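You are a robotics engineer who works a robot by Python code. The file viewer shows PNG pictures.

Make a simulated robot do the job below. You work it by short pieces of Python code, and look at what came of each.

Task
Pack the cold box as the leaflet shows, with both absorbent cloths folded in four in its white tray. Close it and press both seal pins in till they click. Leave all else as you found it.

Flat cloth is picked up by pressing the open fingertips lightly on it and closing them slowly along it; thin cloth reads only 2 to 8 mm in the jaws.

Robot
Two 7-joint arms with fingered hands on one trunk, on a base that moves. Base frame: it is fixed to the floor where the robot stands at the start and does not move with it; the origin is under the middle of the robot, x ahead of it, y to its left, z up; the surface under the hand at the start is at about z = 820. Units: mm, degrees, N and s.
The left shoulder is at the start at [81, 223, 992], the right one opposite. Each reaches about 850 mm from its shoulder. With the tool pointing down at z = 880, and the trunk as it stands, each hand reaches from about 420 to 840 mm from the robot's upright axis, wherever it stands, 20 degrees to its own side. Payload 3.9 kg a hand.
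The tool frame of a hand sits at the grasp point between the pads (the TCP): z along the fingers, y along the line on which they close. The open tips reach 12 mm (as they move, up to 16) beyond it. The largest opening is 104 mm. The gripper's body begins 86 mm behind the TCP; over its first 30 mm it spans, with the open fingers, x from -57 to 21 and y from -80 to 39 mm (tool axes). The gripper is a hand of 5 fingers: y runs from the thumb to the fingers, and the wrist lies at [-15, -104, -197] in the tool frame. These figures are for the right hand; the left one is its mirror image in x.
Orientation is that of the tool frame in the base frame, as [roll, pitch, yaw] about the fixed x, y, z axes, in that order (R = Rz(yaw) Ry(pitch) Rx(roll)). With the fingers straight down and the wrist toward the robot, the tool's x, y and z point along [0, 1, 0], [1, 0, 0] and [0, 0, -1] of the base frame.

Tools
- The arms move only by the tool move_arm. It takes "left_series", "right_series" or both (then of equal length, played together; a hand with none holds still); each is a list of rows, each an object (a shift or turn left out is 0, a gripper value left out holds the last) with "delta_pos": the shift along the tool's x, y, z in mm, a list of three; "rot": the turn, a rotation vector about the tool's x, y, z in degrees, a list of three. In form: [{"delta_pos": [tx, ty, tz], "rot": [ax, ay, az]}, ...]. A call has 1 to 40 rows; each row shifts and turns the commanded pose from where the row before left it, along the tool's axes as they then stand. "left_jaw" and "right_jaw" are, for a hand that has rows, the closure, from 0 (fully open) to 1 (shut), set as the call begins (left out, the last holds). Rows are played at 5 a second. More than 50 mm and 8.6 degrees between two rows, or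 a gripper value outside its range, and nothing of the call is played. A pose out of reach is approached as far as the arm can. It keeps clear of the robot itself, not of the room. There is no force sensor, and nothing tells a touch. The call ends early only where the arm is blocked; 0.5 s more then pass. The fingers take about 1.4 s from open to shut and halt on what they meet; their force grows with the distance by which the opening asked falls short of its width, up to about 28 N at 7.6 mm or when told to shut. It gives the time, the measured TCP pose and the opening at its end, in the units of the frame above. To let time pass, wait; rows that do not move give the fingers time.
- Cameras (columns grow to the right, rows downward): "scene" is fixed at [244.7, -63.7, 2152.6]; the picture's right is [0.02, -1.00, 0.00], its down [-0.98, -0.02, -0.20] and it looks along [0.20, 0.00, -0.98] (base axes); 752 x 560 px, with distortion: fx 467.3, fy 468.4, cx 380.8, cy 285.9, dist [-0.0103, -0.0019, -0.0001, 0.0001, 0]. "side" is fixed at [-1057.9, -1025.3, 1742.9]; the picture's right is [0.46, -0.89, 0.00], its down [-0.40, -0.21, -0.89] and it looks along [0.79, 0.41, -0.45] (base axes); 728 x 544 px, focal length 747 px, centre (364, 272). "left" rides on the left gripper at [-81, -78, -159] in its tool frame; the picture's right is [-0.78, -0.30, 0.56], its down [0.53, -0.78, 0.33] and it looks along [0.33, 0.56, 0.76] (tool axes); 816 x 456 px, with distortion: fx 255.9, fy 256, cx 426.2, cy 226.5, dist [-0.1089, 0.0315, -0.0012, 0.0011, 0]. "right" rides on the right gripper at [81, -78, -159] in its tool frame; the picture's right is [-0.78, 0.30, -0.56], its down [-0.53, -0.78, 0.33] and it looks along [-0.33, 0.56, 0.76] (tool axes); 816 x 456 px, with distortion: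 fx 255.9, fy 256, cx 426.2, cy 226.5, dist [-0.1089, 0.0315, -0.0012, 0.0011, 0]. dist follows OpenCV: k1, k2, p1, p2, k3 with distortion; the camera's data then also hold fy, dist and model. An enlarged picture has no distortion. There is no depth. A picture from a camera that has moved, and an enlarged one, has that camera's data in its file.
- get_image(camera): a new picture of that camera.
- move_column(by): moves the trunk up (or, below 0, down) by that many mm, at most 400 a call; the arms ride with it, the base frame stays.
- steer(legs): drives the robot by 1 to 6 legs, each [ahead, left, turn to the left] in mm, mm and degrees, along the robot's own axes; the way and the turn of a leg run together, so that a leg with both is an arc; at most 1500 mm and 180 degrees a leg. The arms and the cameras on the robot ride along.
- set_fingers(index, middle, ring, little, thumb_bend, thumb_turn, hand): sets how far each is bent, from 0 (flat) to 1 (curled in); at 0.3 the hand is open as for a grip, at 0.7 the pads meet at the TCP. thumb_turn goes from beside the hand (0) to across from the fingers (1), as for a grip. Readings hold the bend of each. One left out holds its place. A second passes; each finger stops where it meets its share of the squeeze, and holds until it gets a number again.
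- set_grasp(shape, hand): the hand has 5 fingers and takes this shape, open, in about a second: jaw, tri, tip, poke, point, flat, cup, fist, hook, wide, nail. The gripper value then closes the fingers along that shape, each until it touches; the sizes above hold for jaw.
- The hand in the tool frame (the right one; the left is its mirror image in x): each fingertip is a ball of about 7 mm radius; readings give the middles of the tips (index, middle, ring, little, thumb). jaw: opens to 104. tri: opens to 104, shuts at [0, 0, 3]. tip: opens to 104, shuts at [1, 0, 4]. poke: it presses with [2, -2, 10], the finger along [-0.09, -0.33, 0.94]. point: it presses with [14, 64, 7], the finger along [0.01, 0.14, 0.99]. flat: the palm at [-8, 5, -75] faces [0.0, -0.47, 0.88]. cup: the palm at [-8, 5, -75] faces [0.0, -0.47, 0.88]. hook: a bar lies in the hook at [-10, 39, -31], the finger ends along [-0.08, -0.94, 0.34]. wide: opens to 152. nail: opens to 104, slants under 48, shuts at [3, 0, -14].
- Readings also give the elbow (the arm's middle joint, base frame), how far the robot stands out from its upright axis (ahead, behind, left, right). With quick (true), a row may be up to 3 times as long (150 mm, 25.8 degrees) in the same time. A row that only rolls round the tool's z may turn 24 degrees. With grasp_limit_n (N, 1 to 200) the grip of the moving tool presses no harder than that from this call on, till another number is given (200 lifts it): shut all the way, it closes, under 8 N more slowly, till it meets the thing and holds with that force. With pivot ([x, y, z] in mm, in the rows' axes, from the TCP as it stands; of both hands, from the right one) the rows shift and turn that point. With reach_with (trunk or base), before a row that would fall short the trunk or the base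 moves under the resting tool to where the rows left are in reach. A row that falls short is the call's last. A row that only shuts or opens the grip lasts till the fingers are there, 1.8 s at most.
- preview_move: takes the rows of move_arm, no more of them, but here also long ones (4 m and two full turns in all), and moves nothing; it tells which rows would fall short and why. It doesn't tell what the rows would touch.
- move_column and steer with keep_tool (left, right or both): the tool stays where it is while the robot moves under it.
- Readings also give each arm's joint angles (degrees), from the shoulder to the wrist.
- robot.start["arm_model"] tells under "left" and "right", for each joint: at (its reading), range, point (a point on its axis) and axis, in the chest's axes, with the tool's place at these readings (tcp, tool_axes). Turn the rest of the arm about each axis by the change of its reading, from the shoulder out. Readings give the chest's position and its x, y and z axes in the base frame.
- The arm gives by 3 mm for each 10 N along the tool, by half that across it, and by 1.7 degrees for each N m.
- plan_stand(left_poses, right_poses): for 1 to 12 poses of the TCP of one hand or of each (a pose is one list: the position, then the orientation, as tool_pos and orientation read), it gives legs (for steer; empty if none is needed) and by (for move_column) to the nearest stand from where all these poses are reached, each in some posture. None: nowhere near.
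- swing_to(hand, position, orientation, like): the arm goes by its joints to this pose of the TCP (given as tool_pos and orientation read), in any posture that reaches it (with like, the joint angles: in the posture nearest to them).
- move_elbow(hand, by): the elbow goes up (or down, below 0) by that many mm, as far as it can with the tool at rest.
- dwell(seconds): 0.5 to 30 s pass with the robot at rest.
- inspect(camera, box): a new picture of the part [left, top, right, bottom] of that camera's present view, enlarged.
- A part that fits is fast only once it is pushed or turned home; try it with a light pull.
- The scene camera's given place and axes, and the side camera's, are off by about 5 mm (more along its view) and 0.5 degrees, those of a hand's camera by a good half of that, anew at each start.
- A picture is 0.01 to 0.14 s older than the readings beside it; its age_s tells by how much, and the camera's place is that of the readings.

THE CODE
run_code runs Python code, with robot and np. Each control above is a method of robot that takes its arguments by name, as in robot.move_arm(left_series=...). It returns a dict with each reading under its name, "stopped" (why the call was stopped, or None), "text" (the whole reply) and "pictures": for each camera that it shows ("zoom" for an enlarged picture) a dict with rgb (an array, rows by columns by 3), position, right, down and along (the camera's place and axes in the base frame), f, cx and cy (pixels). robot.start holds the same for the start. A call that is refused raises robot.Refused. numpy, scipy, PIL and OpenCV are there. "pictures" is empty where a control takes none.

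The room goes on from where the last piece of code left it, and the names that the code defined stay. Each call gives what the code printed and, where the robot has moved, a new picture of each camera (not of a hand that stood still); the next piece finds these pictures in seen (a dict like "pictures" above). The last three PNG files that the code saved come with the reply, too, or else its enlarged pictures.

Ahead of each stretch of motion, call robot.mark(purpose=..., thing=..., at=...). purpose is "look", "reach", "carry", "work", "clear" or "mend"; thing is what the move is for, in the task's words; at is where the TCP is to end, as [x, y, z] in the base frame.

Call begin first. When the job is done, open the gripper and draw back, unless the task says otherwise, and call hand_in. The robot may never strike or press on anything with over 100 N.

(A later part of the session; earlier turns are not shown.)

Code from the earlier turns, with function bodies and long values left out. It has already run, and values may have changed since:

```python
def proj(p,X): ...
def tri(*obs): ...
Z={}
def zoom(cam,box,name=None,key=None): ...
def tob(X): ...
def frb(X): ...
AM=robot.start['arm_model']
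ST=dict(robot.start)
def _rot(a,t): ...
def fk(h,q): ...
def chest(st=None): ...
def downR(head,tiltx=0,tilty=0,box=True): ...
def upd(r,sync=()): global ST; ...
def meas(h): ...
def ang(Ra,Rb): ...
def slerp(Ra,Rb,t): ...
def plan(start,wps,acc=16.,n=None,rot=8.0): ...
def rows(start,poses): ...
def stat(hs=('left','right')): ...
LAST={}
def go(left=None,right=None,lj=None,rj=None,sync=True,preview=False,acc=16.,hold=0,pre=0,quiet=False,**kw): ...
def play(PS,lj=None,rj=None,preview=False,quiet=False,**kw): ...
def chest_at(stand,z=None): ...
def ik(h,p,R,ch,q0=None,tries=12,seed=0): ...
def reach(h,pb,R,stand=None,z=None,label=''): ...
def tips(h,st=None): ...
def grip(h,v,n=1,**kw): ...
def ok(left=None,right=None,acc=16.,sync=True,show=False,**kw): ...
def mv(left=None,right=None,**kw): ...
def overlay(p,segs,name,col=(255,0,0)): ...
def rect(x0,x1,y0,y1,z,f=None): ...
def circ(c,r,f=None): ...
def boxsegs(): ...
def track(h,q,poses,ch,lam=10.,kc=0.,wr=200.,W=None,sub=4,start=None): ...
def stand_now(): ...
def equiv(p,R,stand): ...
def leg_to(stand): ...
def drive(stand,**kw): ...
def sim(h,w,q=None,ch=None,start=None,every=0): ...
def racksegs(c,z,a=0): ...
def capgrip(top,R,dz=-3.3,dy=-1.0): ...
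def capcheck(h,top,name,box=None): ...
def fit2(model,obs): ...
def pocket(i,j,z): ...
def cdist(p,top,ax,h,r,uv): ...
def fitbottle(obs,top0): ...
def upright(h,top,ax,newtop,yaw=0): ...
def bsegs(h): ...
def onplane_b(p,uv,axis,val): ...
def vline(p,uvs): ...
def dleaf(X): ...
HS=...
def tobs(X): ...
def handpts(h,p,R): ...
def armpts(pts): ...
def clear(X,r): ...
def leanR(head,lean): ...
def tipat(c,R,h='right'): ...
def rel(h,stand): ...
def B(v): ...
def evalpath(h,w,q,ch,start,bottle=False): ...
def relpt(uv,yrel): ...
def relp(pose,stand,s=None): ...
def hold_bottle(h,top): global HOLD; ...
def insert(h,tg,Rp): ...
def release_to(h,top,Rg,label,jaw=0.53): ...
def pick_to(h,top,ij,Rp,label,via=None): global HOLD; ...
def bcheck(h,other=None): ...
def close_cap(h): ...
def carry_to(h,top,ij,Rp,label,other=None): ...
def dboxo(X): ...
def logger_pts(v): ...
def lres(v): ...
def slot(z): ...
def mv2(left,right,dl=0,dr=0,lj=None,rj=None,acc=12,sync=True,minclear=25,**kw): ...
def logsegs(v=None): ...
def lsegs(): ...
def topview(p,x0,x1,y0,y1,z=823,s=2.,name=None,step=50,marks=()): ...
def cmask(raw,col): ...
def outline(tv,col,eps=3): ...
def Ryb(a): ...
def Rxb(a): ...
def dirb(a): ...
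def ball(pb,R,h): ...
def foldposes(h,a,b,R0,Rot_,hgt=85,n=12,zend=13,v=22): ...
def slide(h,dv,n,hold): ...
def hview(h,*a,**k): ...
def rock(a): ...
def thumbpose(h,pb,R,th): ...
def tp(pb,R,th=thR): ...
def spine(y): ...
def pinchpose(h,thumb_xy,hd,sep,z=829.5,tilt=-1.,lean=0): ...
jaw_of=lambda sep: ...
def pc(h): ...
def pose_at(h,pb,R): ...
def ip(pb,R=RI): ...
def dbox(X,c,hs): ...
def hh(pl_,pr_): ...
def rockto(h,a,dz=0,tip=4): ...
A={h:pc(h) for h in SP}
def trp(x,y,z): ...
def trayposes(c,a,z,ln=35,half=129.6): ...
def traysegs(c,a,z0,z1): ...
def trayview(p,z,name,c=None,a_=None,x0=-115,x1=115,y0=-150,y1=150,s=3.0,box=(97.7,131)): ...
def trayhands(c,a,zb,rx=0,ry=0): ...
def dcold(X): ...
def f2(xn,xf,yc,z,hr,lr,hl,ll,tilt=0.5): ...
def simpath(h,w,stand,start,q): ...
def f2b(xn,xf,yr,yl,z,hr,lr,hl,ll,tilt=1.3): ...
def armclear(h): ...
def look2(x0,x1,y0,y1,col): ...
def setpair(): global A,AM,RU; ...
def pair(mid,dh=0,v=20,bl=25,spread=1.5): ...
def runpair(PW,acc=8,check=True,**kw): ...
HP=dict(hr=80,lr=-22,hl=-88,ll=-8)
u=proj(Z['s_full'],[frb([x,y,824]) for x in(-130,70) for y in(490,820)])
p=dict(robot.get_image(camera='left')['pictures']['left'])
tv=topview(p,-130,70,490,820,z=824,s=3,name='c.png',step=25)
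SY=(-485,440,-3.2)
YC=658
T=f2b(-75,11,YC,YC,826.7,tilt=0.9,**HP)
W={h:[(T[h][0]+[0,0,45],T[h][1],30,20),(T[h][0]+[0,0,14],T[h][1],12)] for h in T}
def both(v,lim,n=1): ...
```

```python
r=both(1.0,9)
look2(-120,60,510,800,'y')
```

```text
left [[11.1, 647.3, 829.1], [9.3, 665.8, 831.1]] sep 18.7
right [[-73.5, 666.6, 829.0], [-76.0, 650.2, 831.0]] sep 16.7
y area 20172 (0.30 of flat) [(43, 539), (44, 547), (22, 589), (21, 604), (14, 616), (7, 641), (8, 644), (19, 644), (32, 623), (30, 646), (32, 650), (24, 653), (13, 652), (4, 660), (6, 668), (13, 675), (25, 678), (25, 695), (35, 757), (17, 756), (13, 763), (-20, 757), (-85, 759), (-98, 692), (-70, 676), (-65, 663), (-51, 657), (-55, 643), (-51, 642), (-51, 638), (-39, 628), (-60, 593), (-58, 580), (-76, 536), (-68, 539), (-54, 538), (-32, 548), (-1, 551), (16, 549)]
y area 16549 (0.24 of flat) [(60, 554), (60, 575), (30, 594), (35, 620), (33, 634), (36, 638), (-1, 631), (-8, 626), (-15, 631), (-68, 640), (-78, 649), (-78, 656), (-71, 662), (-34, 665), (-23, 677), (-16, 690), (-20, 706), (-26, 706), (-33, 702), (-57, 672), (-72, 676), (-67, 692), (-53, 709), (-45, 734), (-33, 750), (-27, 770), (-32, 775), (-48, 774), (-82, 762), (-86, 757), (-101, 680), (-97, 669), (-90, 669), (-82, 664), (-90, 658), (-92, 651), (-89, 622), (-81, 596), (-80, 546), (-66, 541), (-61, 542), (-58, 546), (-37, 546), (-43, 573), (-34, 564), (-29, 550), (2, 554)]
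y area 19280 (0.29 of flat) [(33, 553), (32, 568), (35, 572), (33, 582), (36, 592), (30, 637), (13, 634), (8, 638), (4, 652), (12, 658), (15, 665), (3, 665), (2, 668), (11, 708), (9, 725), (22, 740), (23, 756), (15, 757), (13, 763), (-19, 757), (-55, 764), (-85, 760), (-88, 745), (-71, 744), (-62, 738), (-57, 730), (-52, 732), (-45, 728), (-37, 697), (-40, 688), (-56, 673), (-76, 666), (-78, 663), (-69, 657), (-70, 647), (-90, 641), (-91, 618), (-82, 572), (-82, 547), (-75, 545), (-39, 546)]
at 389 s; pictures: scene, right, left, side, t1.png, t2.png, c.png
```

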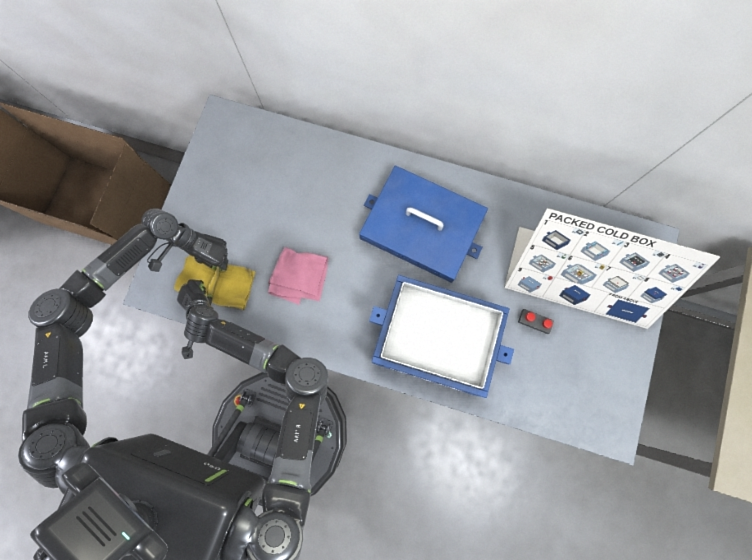

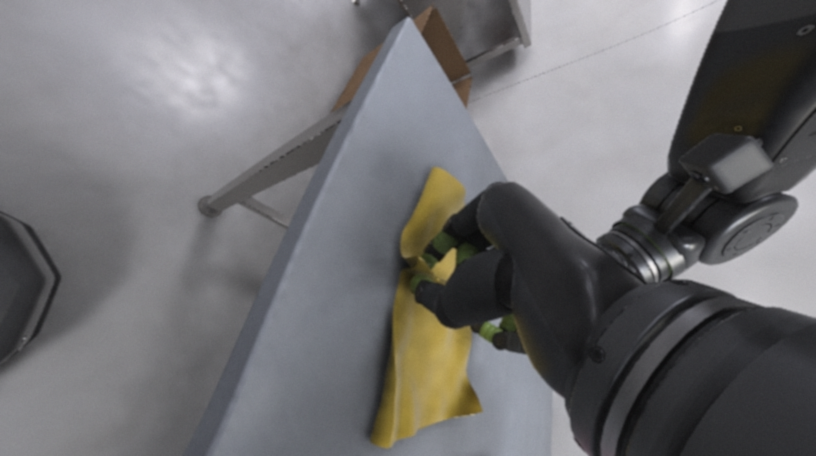

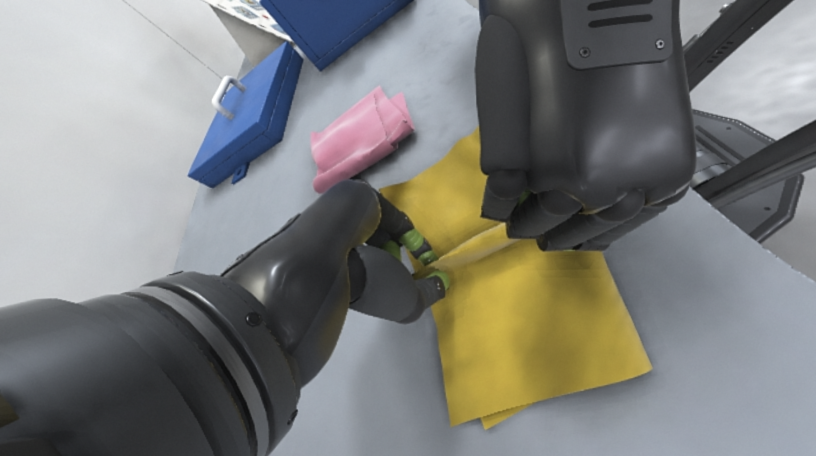

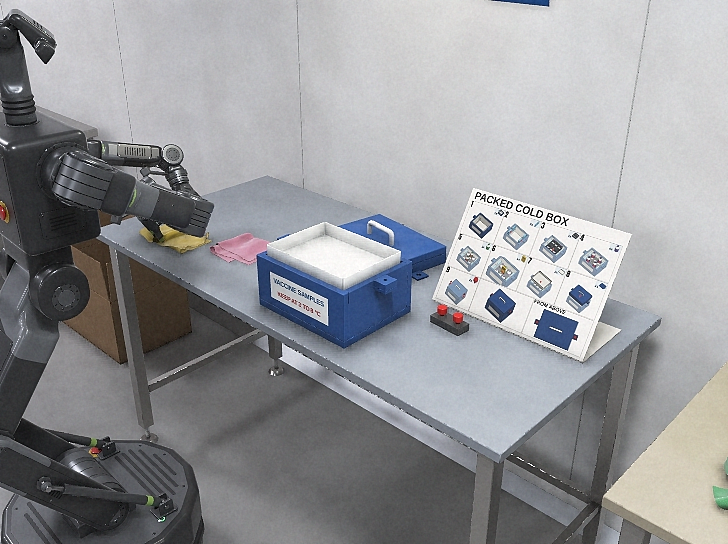

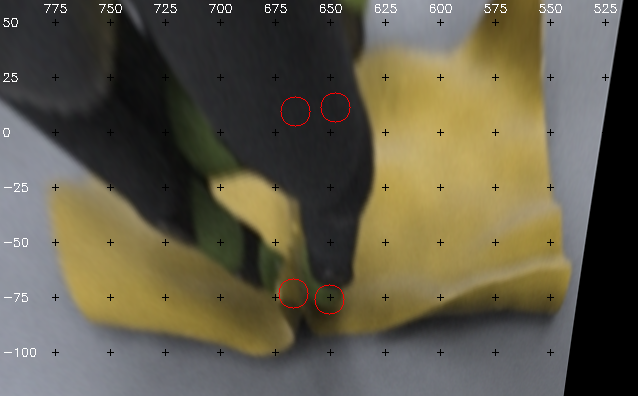

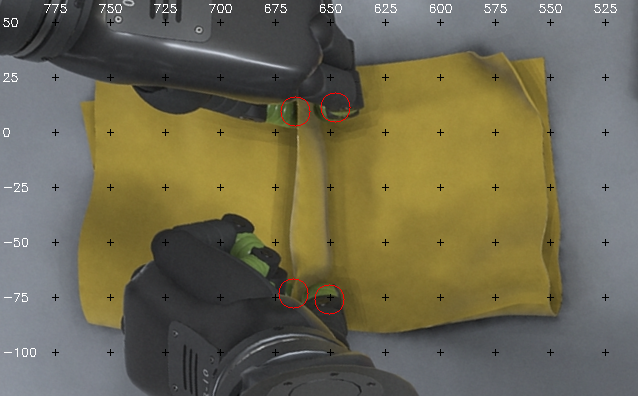

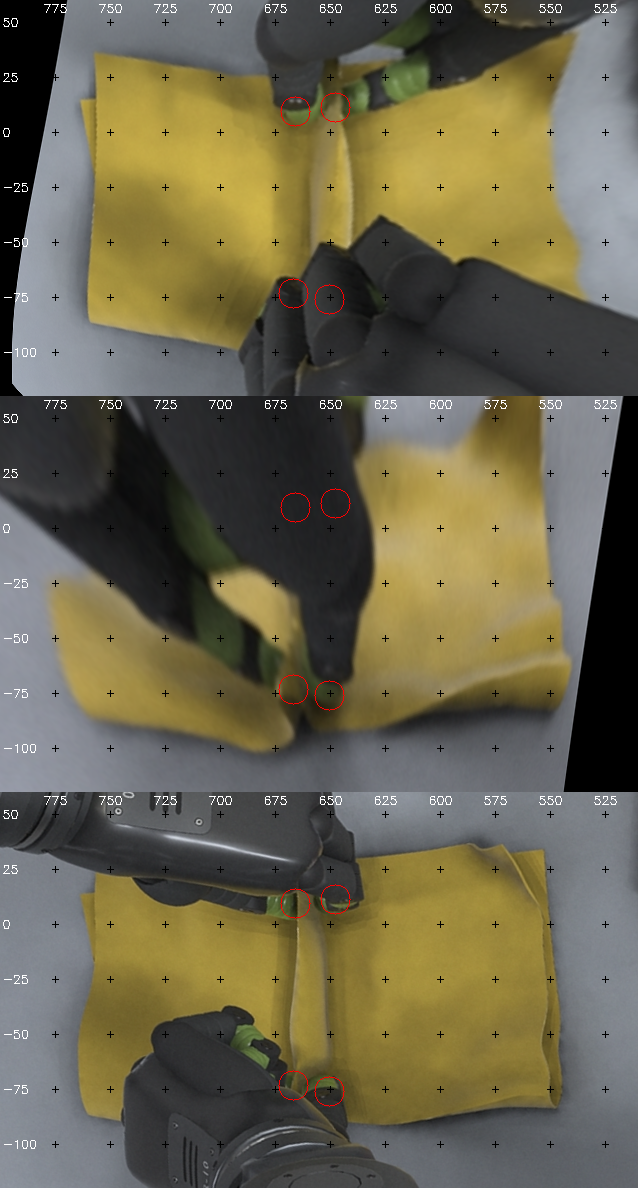

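```python
setpair()
PW=[pair([AM[0],AM[1],AM[2]+20],0,8,10),pair([AM[0],AM[1],975],0,24,40),pair([-40,560,1100],0,36,60),pair([-47,350,1135],0,36)]
qs={h:simpath(h,[w[h] for w in PW],tuple(stand_now()),meas(h),ST[h+'_joint angles']) for h in A}
for S in[(-440,210,-2.9),(-400,230,-2.9)]:
    print(S)
    P2=[pair([-2,112,1135],0,25,15),pair([-2,112,1075],0,15,8),pair([-2,0,966],0,13)]
    for h in A: simpath(h,[w[h] for w in P2],S,relp(qs[h][1],S),qs[h][0])
```

```text
{'left': array([ 10.2, 656.6, 830.1]), 'right': array([-74.8, 658.4, 830. ])}
   left n 20 hand-box 204 arm-box 408 err 0.1 margins [79. 34. 76. 61. 53. 29. 99.] end q [ 91.  11. -71.  67. 106. -80. -26.] elb [-135.  684. 1241.]
   right n 20 hand-box 219 arm-box 119 err 0.1 margins [ 89.  13.  55.  20.  85.  36. 162.] end q [ 78.  40. -56. 124.  79. -79. -10.] elb [-236.   -1. 1189.]
(-440, 210, -2.9)
   left n 18 hand-box -28 arm-box 128 err 0.0 margins [ 79.  12.  69.  39.  58.  35. 135.] end q [ 78. -11. -78.  41.  99. -65. -37.] elb [-112.  334. 1168.]
   right n 18 hand-box -28 arm-box 124 err 0.0 margins [ 92.  64.  87.  17.  84.  37. 134.] end q [ 52.  66. -60. 124.  77. -51. -38.] elb [-332. -309. 1146.]
(-400, 230, -2.9)
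   left n 20 hand-box -28 arm-box 128 err 0.0 margins [ 79.  13.  66.  50.  58.  36. 145.] end q [ 77. -10. -81.  52.  96. -62. -27.] elb [ -70.  363. 1162.]
   right n 20 hand-box -28 arm-box 124 err 0.1 margins [ 92.  64.  87.   9.  81.  36. 133.] end q [ 48.  75. -60. 130.  78. -47. -39.] elb [-334. -307. 1171.]
at 389 s; pictures: none, as the robot has not moved
```

```python
robot.mark(purpose='carry',thing='yellow absorbent cloth',at=[float(v) for v in PW[-1]['right'][0]])
r=runpair(PW,acc=8,check=False)
print(pc('left'),pc('right'))
for h in('left','right'):
    t_=tobs(tips(h))[[0,4]];print(h,'sep %.1f'%np.linalg.norm(t_[0]-t_[1]))
c=(pc('left')+pc('right'))/2
ps=dict(robot.get_image(camera='side')['pictures']['side']);ps['name']='side'
u=proj(ps,[frb(c+[0,0,-60])])[0];zoom('side',[u[0]-60,u[1]-45,u[0]+60,u[1]+45],'a.png','ys')
zoom('right',[270,190,560,420],'b.png','yr');zoom('left',[300,190,590,420],'c.png','yl')
```

```text
left base [ 445.4  119.1 1135.1] box [  -1.3  350.5 1135.1] ori [-179.1    8.2  -14. ] | off cmd [ 1.1  1.1 -1.6] 0.3 deg | w 9.0 tip [0.7, 1.0, 1.0, 1.0, 0.67, 1.0] 
   q [91.9, 11.3, -71.7, 66.3, 107.5, -79.2, -26.6] elbow(box) [-138.5  686.5 1243. ]
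right base [ 361.2  143.9 1135.8] box [ -89.1  350.9 1135.8] ori [-179.1   21.9  153.8] | off cmd [ 1.9 -0.6 -1.1] 0.5 deg | w 3.5 tip [0.69, 0.99, 1.0, 1.0, 0.7, 1.0] 
   q [86.9, 43.0, -65.4, 122.9, 82.6, -72.1, -9.3] elbow(box) [-246.   -10.8 1221. ]
t 394.3 robot(box) [-483.2  431.5] -2.9 chest [-23.1, 343.0, 1228.3] stopped None
[  -3.1  350.3 1133. ] [ -88.6  350.9 1132.2]
left sep 16.2
right sep 17.3
at 396 s; pictures: scene, right, left, side, a.png, b.png, c.png
```

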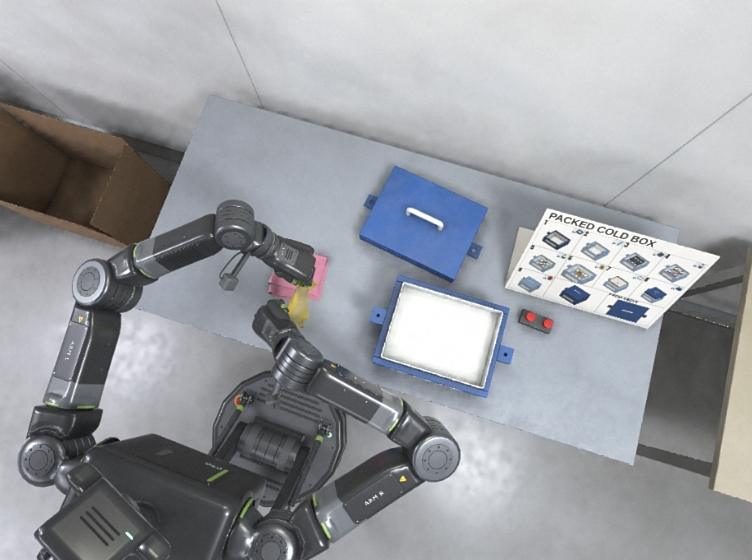

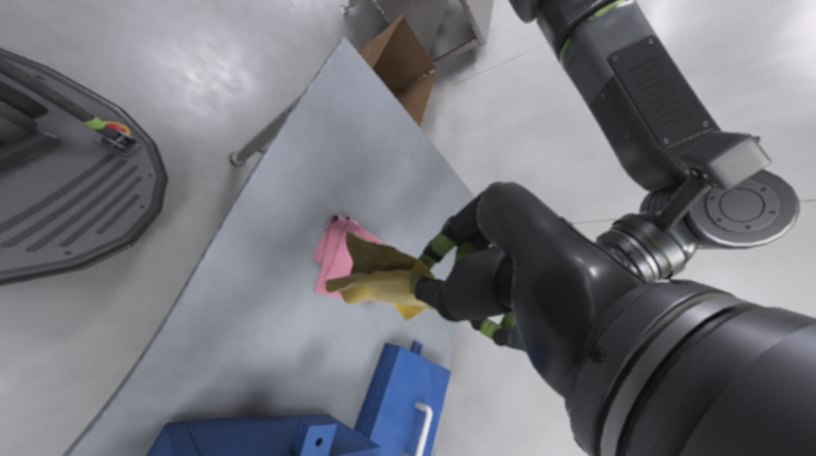

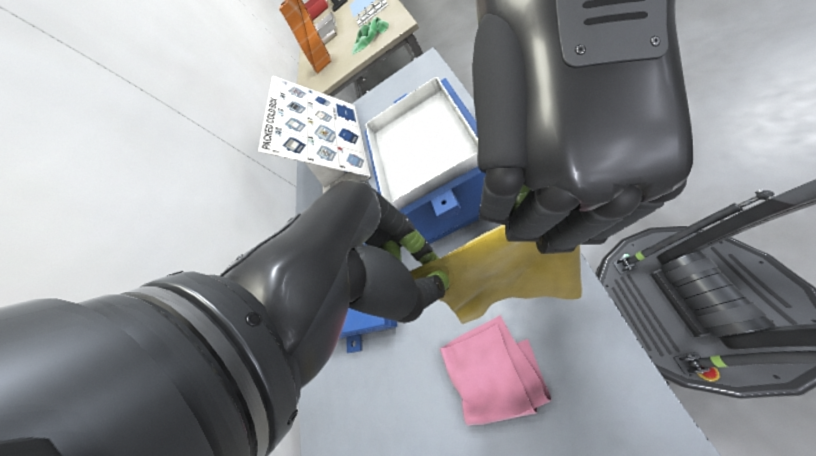

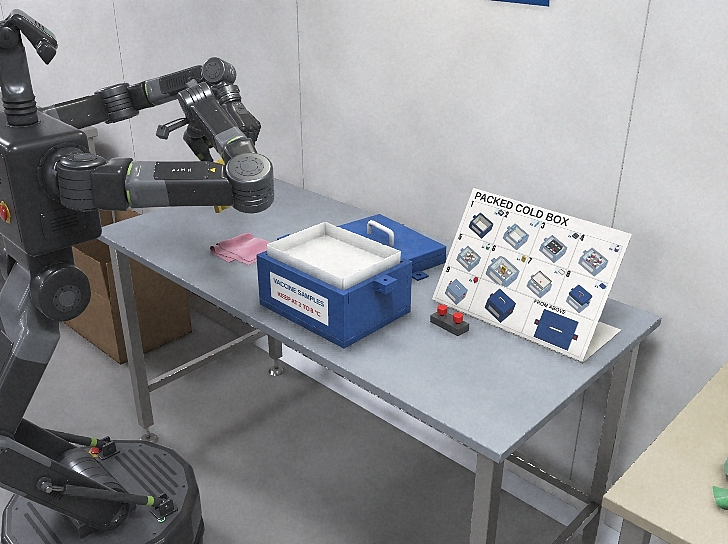

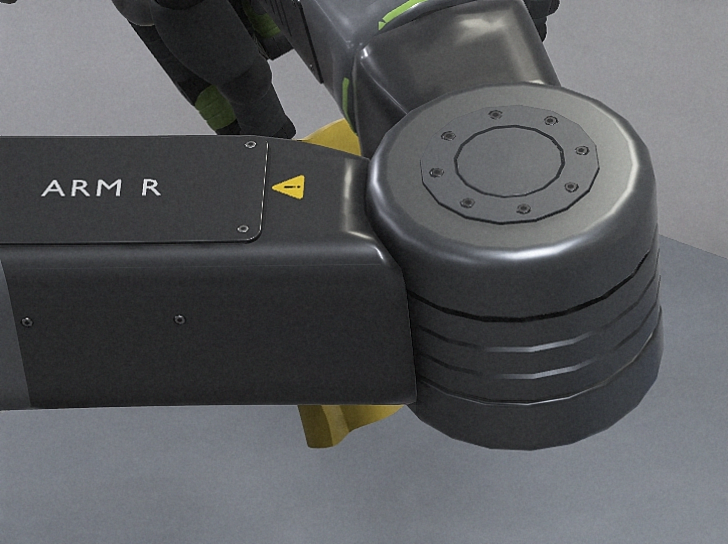

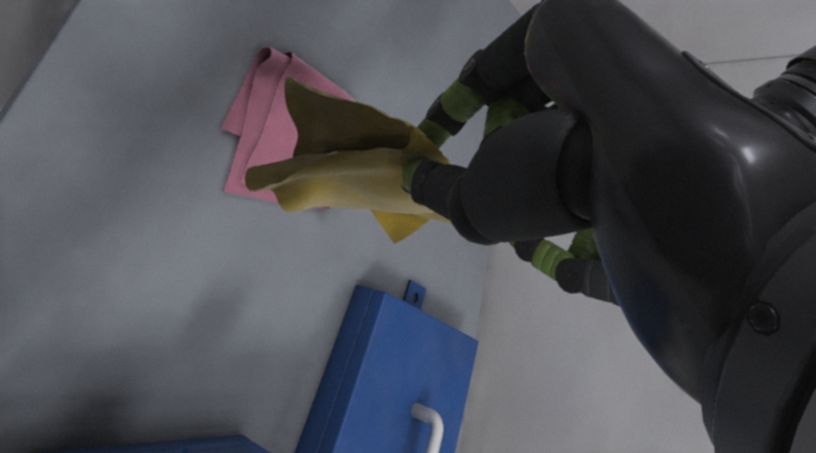

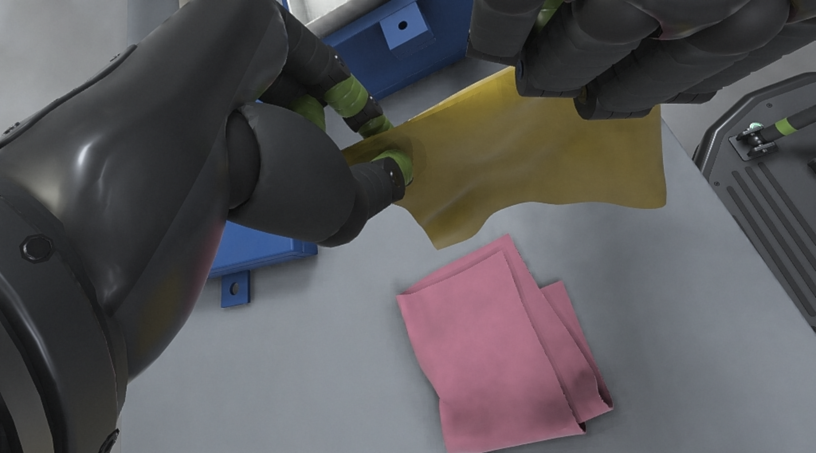

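```python
print('+y near',tri((Z['yr'],(287,79)),(Z['yl'],(665,206))) if False else '')
```

```text
+y near
at 396 s; pictures: none, as the robot has not moved
```

```python
for nm,o in[('+y near',[(Z['yr'],(287,79)),(Z['yl'],(665,206))]),('-y near',[(Z['yr'],(246,180)),(Z['ys'],(315,447))])]:
    X,e=tri(*o);print(nm,tob(X).round(),e.round(1))
for y in(340,350,360,370):print('far +y',y,onplane_b(Z['yl'],(438,249),1,y).round(),'far -y corner',onplane_b(Z['yr'],(395,242),0,10+ (y-350)*1.5).round())
u=proj(Z['s_full'],[frb([-45,350,1070])])[0];p=zoom('scene',[u[0]-45,u[1]-35,u[0]+45,u[1]+35],'a.png','ysc')
```

```text
+y near [-100.  395. 1029.] [1.4 1.4]
-y near [ -90.  336. 1011.] [0.6 0.6]
far +y 340 [ 74. 340. 838.] far -y corner [  -5.  325. 1058.]
far +y 350 [ 59. 350. 893.] far -y corner [  10.  326. 1045.]
far +y 360 [ 43. 360. 948.] far -y corner [  25.  328. 1033.]
far +y 370 [  27.  370. 1003.] far -y corner [  40.  329. 1020.]
at 396 s; pictures: a.png
```

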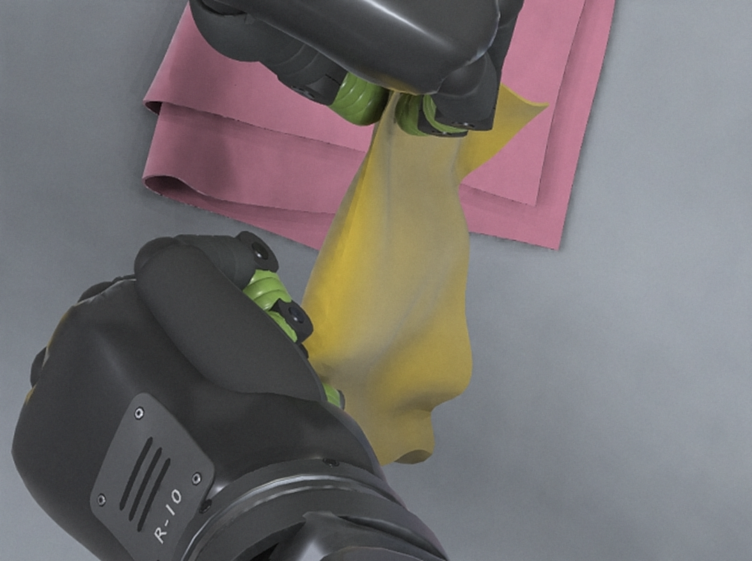

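```python
def dtray(X):
    "distance of box-frame points to the hollow tray's walls"
    o=[]
    for c,hs in[((96.5,0,970.5),(1.5,131,19)),((-96.5,0,970.5),(1.5,131,19)),((0,129.5,970.5),(98,1.5,19)),((0,-129.5,970.5),(98,1.5,19))]:
        d=np.abs(X-c)-hs;o.append(np.linalg.norm(np.maximum(d,0),axis=1)+np.minimum(d.max(1),0))
    return np.min(o,0)
setpair()
for x in(-2,-8,-14):
  for z in(968,962):
    w=pair([x,-16,z]);print(x,z,[(h,round((dtray(handpts(h,*w[h][:2])[0])-handpts(h,*w[h][:2])[1]).min())) for h in A])
```

```text
{'left': array([  -3.1,  350.3, 1133. ]), 'right': array([ -88.6,  350.9, 1132.2])}
-2 968 [('left', 1), ('right', 21)]
-2 962 [('left', -5), ('right', 17)]
-8 968 [('left', 3), ('right', 15)]
-8 962 [('left', -2), ('right', 15)]
-14 968 [('left', 6), ('right', 9)]
-14 962 [('left', 3), ('right', 9)]
at 396 s; pictures: none, as the robot has not moved
```

```python
print(HS.round());print(ST['left_fingertips'],ST['right_fingertips'])
w=pair([-10,-16,968])
for h in A:
    X,rr=handpts(h,*w[h][:2]);d=dtray(X)-rr;i=np.argsort(d)[:3];print(h,i,X[i].round(),d[i].round())
    print(tobs(w[h][0]+np.array(ST[h+'_fingertips'])@w[h][1].T).round())
```

```text
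[[   1.   33.    4.    8.]
 [   6.   42.  -40.   12.]
 [  12.   22.  -80.   15.]
 [ -45.   12.  -85.   15.]
 [ -12.   32.  -35.   12.]
 [ -45.   25.  -40.   12.]
 [   0.  -34.    3.    8.]
 [   0.  -40.  -25.   12.]
 [   3.  -45.  -60.   18.]
 [   5.  -48.  -95.   22.]
 [ -15.  -15. -105.   40.]
 [ -15.  -60. -138.   43.]
 [ -15. -104. -197.   55.]
 [  81.  -78. -159.   28.]
 [  40.  -85. -168.   16.]]
[[-0.5, 8.1, 3.3], [8.3, -1.9, -58.1], [25.4, -4.8, -64.9], [36.9, -5.6, -70.4], [-2.4, -7.9, 1.3]] [[1.8, 8.7, 3.9], [-8.2, -3.2, -55.4], [-25.5, -5.8, -62.2], [-36.6, -6.4, -68.1], [-0.1, -8.5, 3.1]]
left [5 4 3] [[  86.  -40. 1003.]
 [  53.  -48. 1002.]
 [  92.  -27. 1048.]] [ 4. 32. 43.]
[[  35.  -24.  967.]
 [  52.  -15. 1026.]
 [  70.  -11. 1031.]
 [  82.  -10. 1035.]
 [  32.   -8.  969.]]
right [7 8 1] [[ -70.  -53.  995.]
 [ -87.  -55. 1027.]
 [ -66.   30. 1006.]] [13. 20. 21.]
[[ -53.   -7.  967.]
 [ -67.  -16. 1026.]
 [ -54.  -21. 1039.]
 [ -47.  -22. 1048.]
 [ -54.  -24.  969.]]
at 396 s; pictures: none, as the robot has not moved
```

```python
robot.mark(purpose='carry',thing='yellow absorbent cloth',at=[float(v) for v in pair([-12,-16,968])['right'][0]])
drive((-447,205,-2.9))
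print(pc('left'),pc('right'))
zoom('right',[270,190,560,420],'b.png','yr');zoom('left',[300,190,590,420],'c.png','yl');zoom('scene',[330,255,525,405],'a.png')
```

```text
leg [47.6, -224.4, -0.0]
{}
left base [ 417.  -110.1 1134.9] box [  35.1  122.4 1134.9] ori [-179.     8.2  -13.9] | off cmd [0. 0. 0.] 0.0 deg | w 9.0 tip [0.7, 1.0, 1.0, 1.0, 0.67, 1.0] 
   q [92.0, 11.2, -71.7, 66.2, 107.5, -79.2, -26.6] elbow(box) [-102.   459.7 1243. ]
right base [ 332.8  -85.1 1135.6] box [ -52.8  123.  1135.6] ori [-179.2   21.9  153.9] | off cmd [0. 0. 0.] 0.0 deg | w 3.5 tip [0.69, 0.99, 1.0, 1.0, 0.7, 1.0] 
   q [86.9, 43.0, -65.4, 122.9, 82.6, -72.1, -9.3] elbow(box) [-208.6 -237.3 1221. ]
t 398.0 robot(box) [-450.5  208.8] -2.9 chest [-51.7, 113.4, 1228.3] stopped None
[  33.3  122.3 1132.8] [ -51.9  123.2 1132.4]
at 399 s; pictures: scene, right, left, side, b.png, c.png, a.png
```

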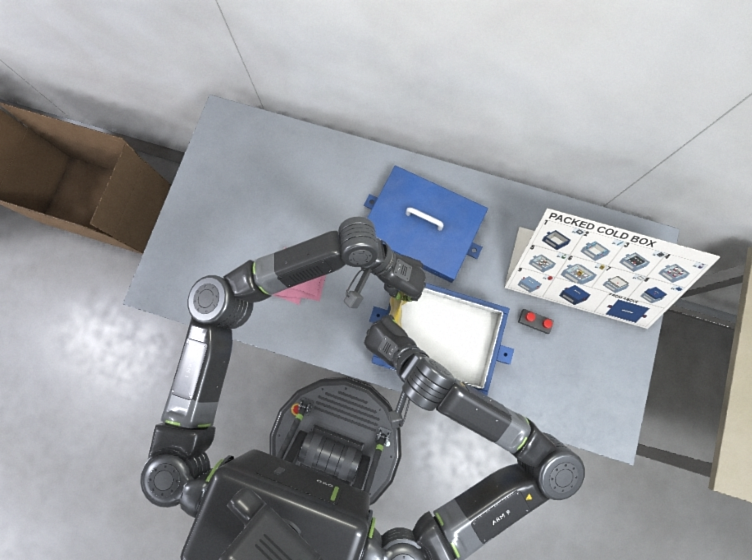

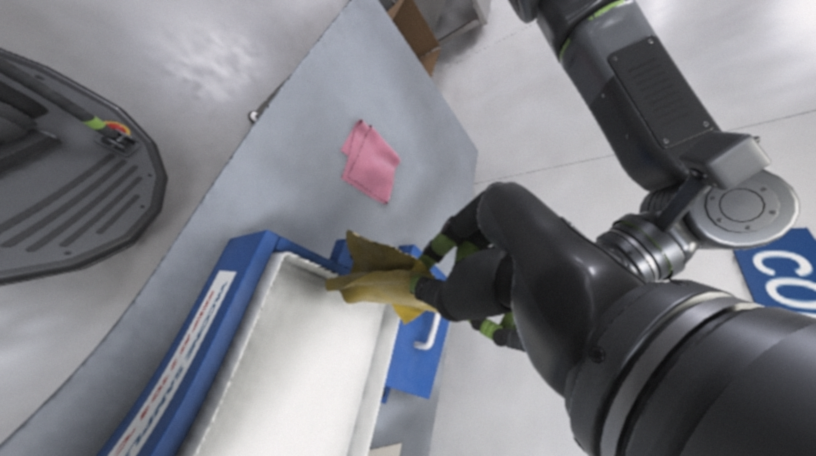

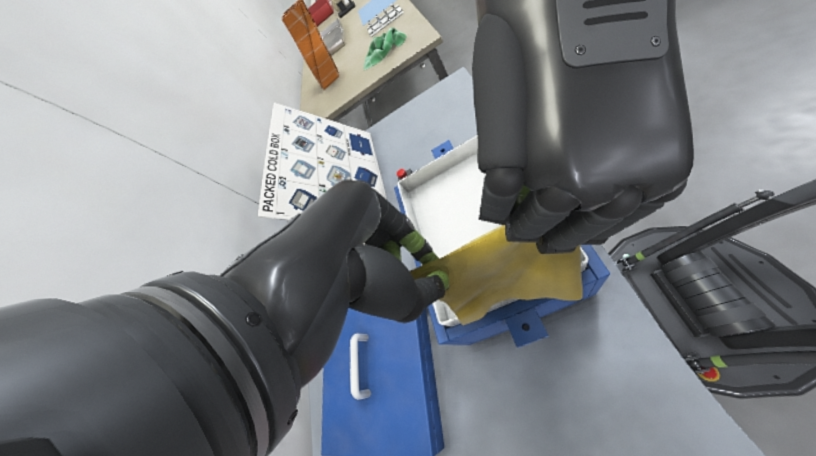

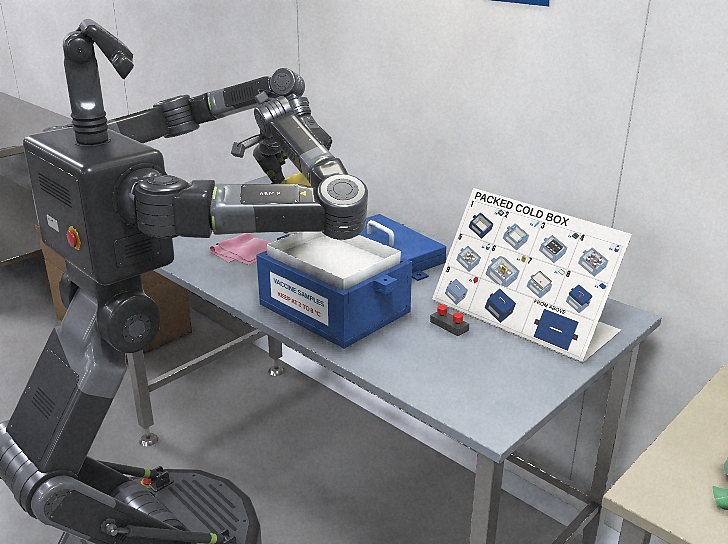

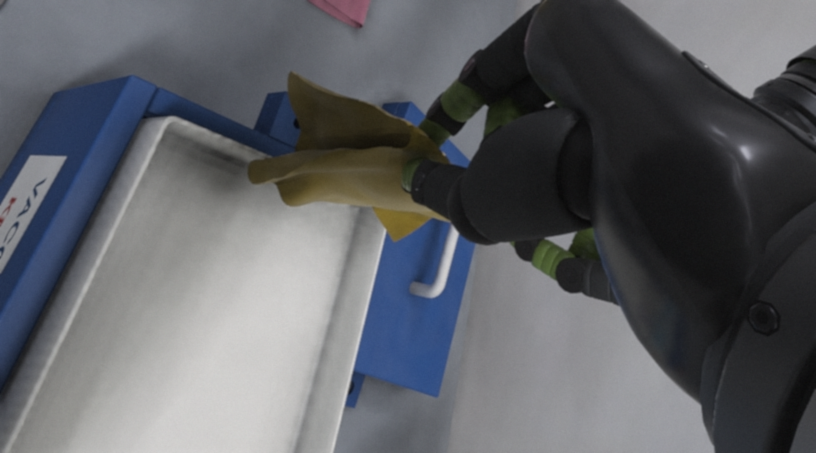

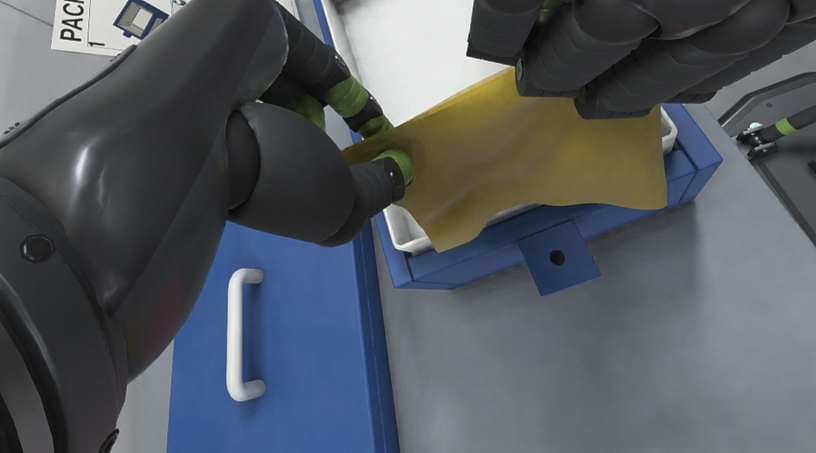

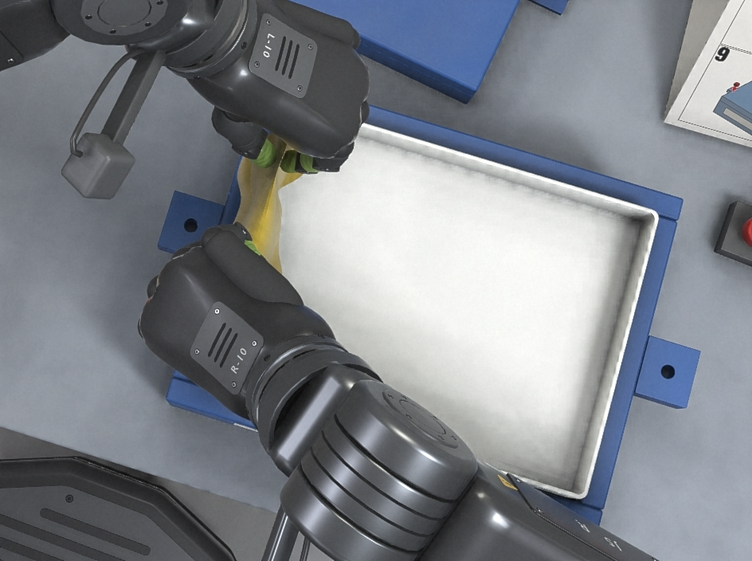

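```python
setpair()
X0=-12
PW=[pair([X0,108,1112],0,14,10),pair([X0,103,1078],0,12,10),pair([X0,69,1060],0,15,20),pair([X0,27,1020],0,15,20),pair([X0,-19,968],0,12)]
for h in A:
    ps=plan(meas(h),[w[h] for w in PW],8);print(h,min((dtray(handpts(h,*a)[0])-HS[:,3]).min() for a in ps))
r=runpair(PW)
print(pc('left'),pc('right'))
zoom('right',[270,190,560,420],'b.png','yr');zoom('left',[300,190,590,420],'c.png','yl');zoom('scene',[360,265,525,405],'a.png')
```

```text
{'left': array([  33.3,  122.3, 1132.8]), 'right': array([ -51.9,  123.2, 1132.4])}
left 5.115772732615788
right 11.152696265961424
   left n 18 hand-box -28 arm-box 130 err 0.1 margins [ 79.   7.  68.  32.  57.  37. 132.] end q [ 79. -16. -79.  34. 101. -65. -40.] elb [-130.  309. 1175.]
   right n 18 hand-box -27 arm-box 130 err 0.0 margins [ 85.  68.  75.  17.  81.  44. 131.] end q [ 62.  70. -72. 122.  82. -47. -41.] elb [-350. -320. 1177.]
left base [ 375.7 -244.5  971.2] box [ 32.7 -18.2 971.2] ori [-179.1    8.2  -13.9] | off cmd [-0.   1.2  1.1] 0.1 deg | w 9.0 tip [0.7, 1.0, 1.0, 1.0, 0.67, 1.0] 
   q [81.8, -13.5, -84.4, 37.8, 107.2, -63.0, -38.8] elbow(box) [-123.8  319.  1182. ]
right base [ 290.2 -219.3  971.7] box [-56.4 -17.7 971.7] ori [-179.2   22.   153.9] | off cmd [0.1 1.  0.5] 0.1 deg | w 3.3 tip [0.68, 0.99, 1.0, 1.0, 0.7, 1.0] 
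   q [61.9, 69.7, -70.1, 123.4, 81.1, -47.9, -39.2] elbow(box) [-346.8 -321.  1171. ]
t 404.3 robot(box) [-450.5  208.9] -2.9 chest [-52.8, 113.6, 1227.8] stopped None
[ 31.  -18.3 969.1] [-55.5 -17.5 968.5]
at 404 s; pictures: scene, right, left, side, b.png, c.png, a.png
```

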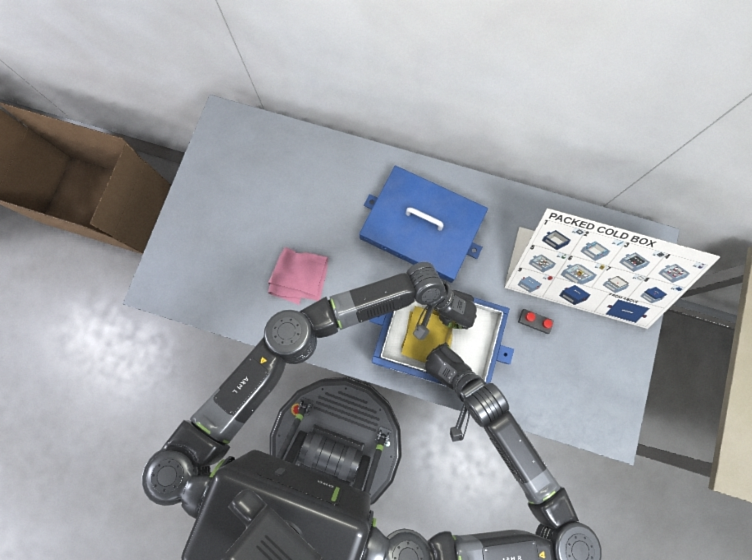

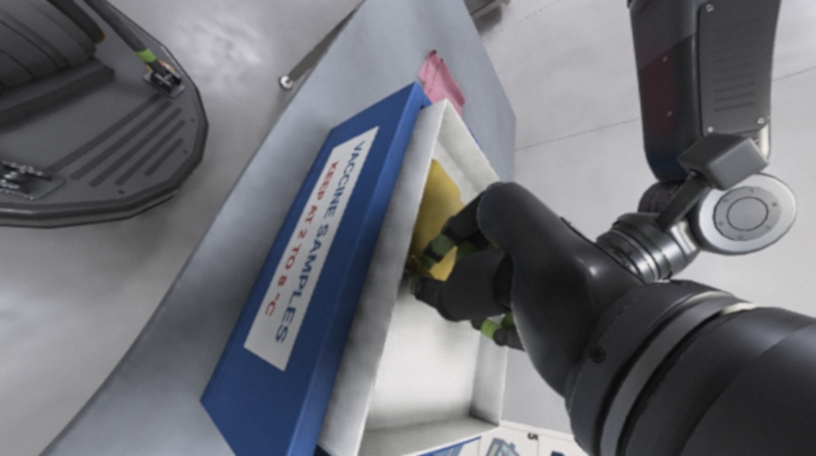

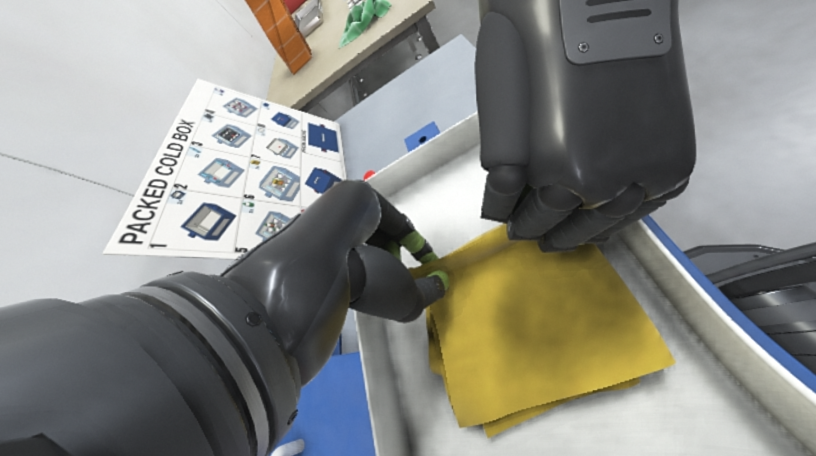

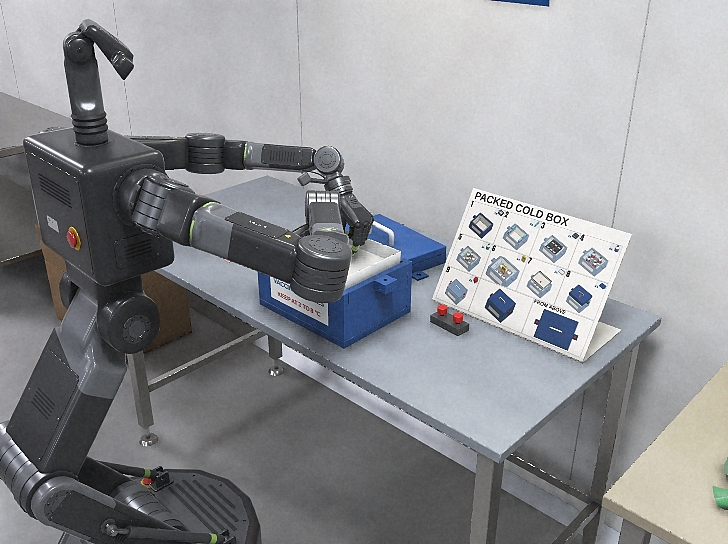

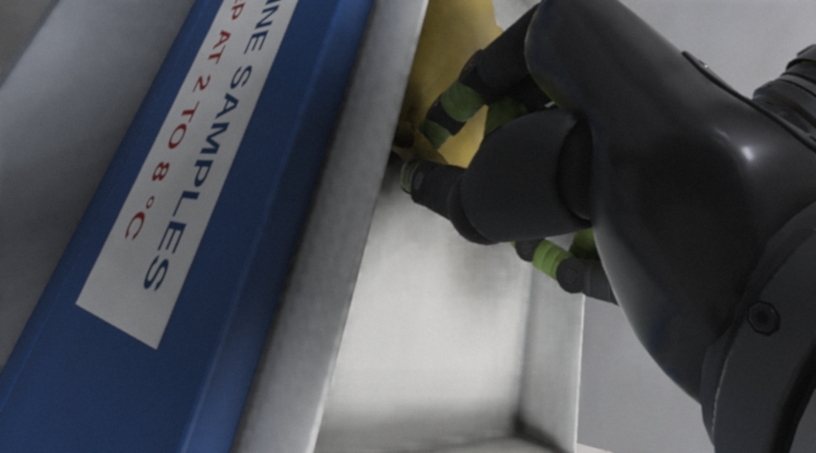

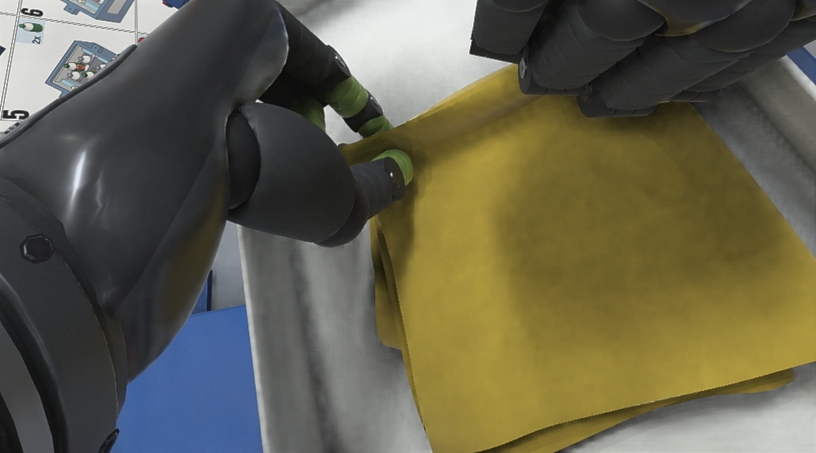

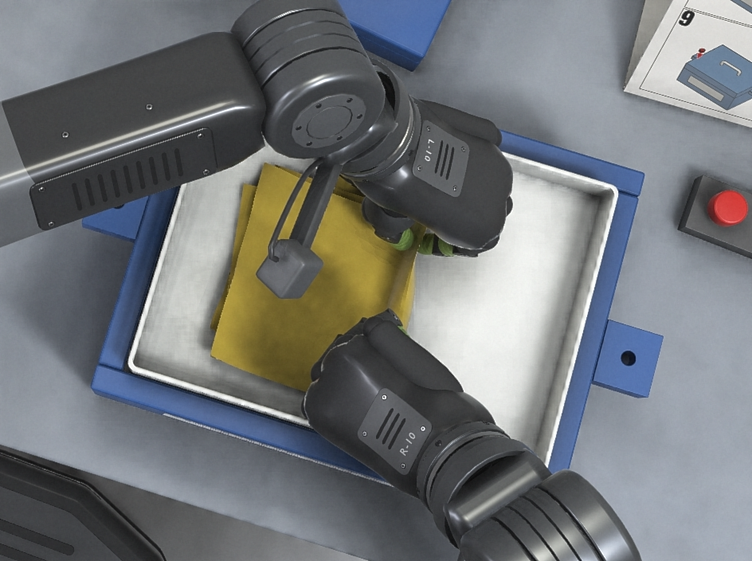

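```python
p=zoom('left',[400,270,700,456],'b.png','yl2')
p2=dict(robot.get_image(camera='left')['pictures']['left']);p2['name']='left'
tv=topview(p2,-100,100,-60,135,z=955,s=4,name='a.png',step=25);outline(tv,'y',1.5)
zoom('left',[405,290,500,440],'c.png')
```

```text
y area 14920 (0.22 of flat) [(59, -38), (57, -28), (47, -26), (35, -27), (27, -19), (29, -10), (36, -4), (54, -1), (63, 44), (56, 53), (54, 85), (39, 87), (37, 94), (-11, 88), (-36, 88), (-53, 90), (-60, 87), (-79, 86), (-81, 64), (-80, 8), (-72, 4), (-65, 6), (-49, -1), (-47, -4), (-46, -13), (-30, -22), (-32, -37), (29, -34)]
at 404 s; pictures: b.png, a.png, c.png
```

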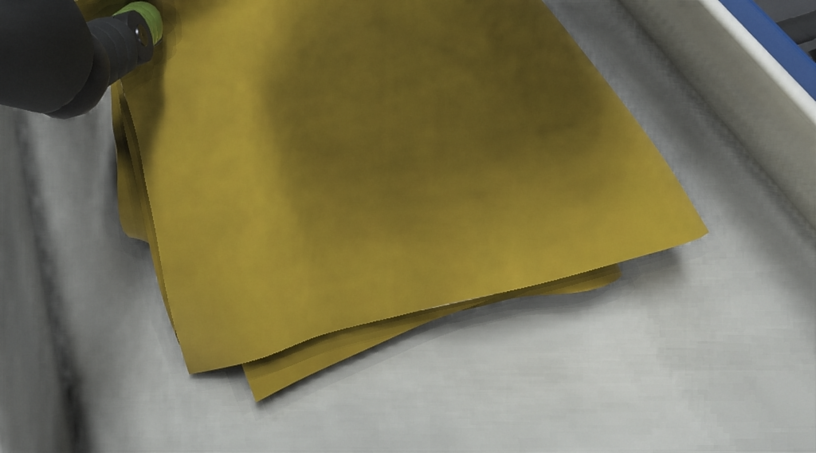

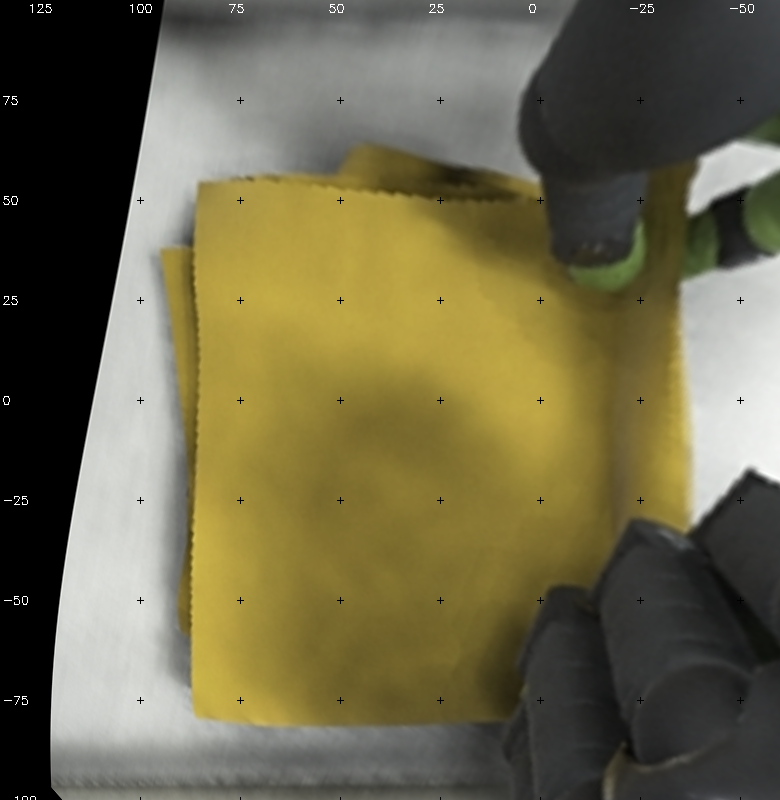

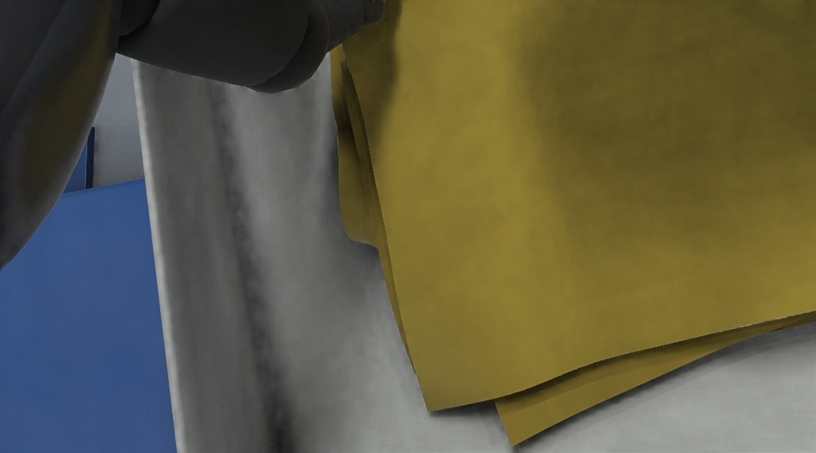

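```python
X0=-10
PW=[pair([X0,20,1015],0,20,25),pair([X0,80,1085],0,24,25),pair([X0,105,1132],0,22,25),pair([X0,205,1130],0,24,25),pair([X0,218,1040],0,18)]
robot.mark(purpose='mend',thing='yellow absorbent cloth',at=[float(v) for v in PW[-1]['right'][0]])
r=runpair(PW)
print(pc('left'),pc('right'))
zoom('right',[270,190,560,420],'b.png','yr');zoom('left',[300,190,590,420],'c.png','yl');zoom('scene',[310,255,475,395],'a.png')
```

```text
left n 20 hand-box -26 arm-box 136 err 0.0 margins [ 76.   9.  63.  35.  50.  38. 133.] end q [ 85.  27. -80.  78. 111. -71. -35.] elb [-123.  549. 1206.]
   right n 20 hand-box -26 arm-box 134 err 0.1 margins [ 83.  51.  70.  18.  81.  42. 132.] end q [ 78.  28. -77. 120.  61. -67.   2.] elb [-167. -166. 1174.]
left base [ 443.5  -19.2 1041.4] box [  35.3  217.1 1041.4] ori [-179.1    8.2  -13.9] | off cmd [ 0.  -0.6 -0.7] 0.1 deg | w 9.0 tip [0.7, 1.0, 1.0, 1.0, 0.67, 1.0] 
   q [85.9, 27.5, -80.7, 78.6, 111.4, -70.5, -35.1] elbow(box) [-123.8  549.2 1207. ]
right base [ 357.7    6.6 1043.1] box [ -54.3  218.  1043.1] ori [-179.1   22.   153.9] | off cmd [-0.2 -0.2 -0.1] 0.1 deg | w 4.2 tip [0.69, 0.99, 1.0, 1.0, 0.69, 1.0] 
   q [79.3, 28.2, -76.7, 120.5, 60.9, -67.7, 3.0] elbow(box) [-164.3 -167.3 1174. ]
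t 409.6 robot(box) [-450.5  208.9] -2.9 chest [-51.1, 115.9, 1228.0] stopped None
[  33.5  217.  1039.3] [ -53.   217.9 1040.2]
at 410 s; pictures: scene, right, left, side, b.png, c.png, a.png
```

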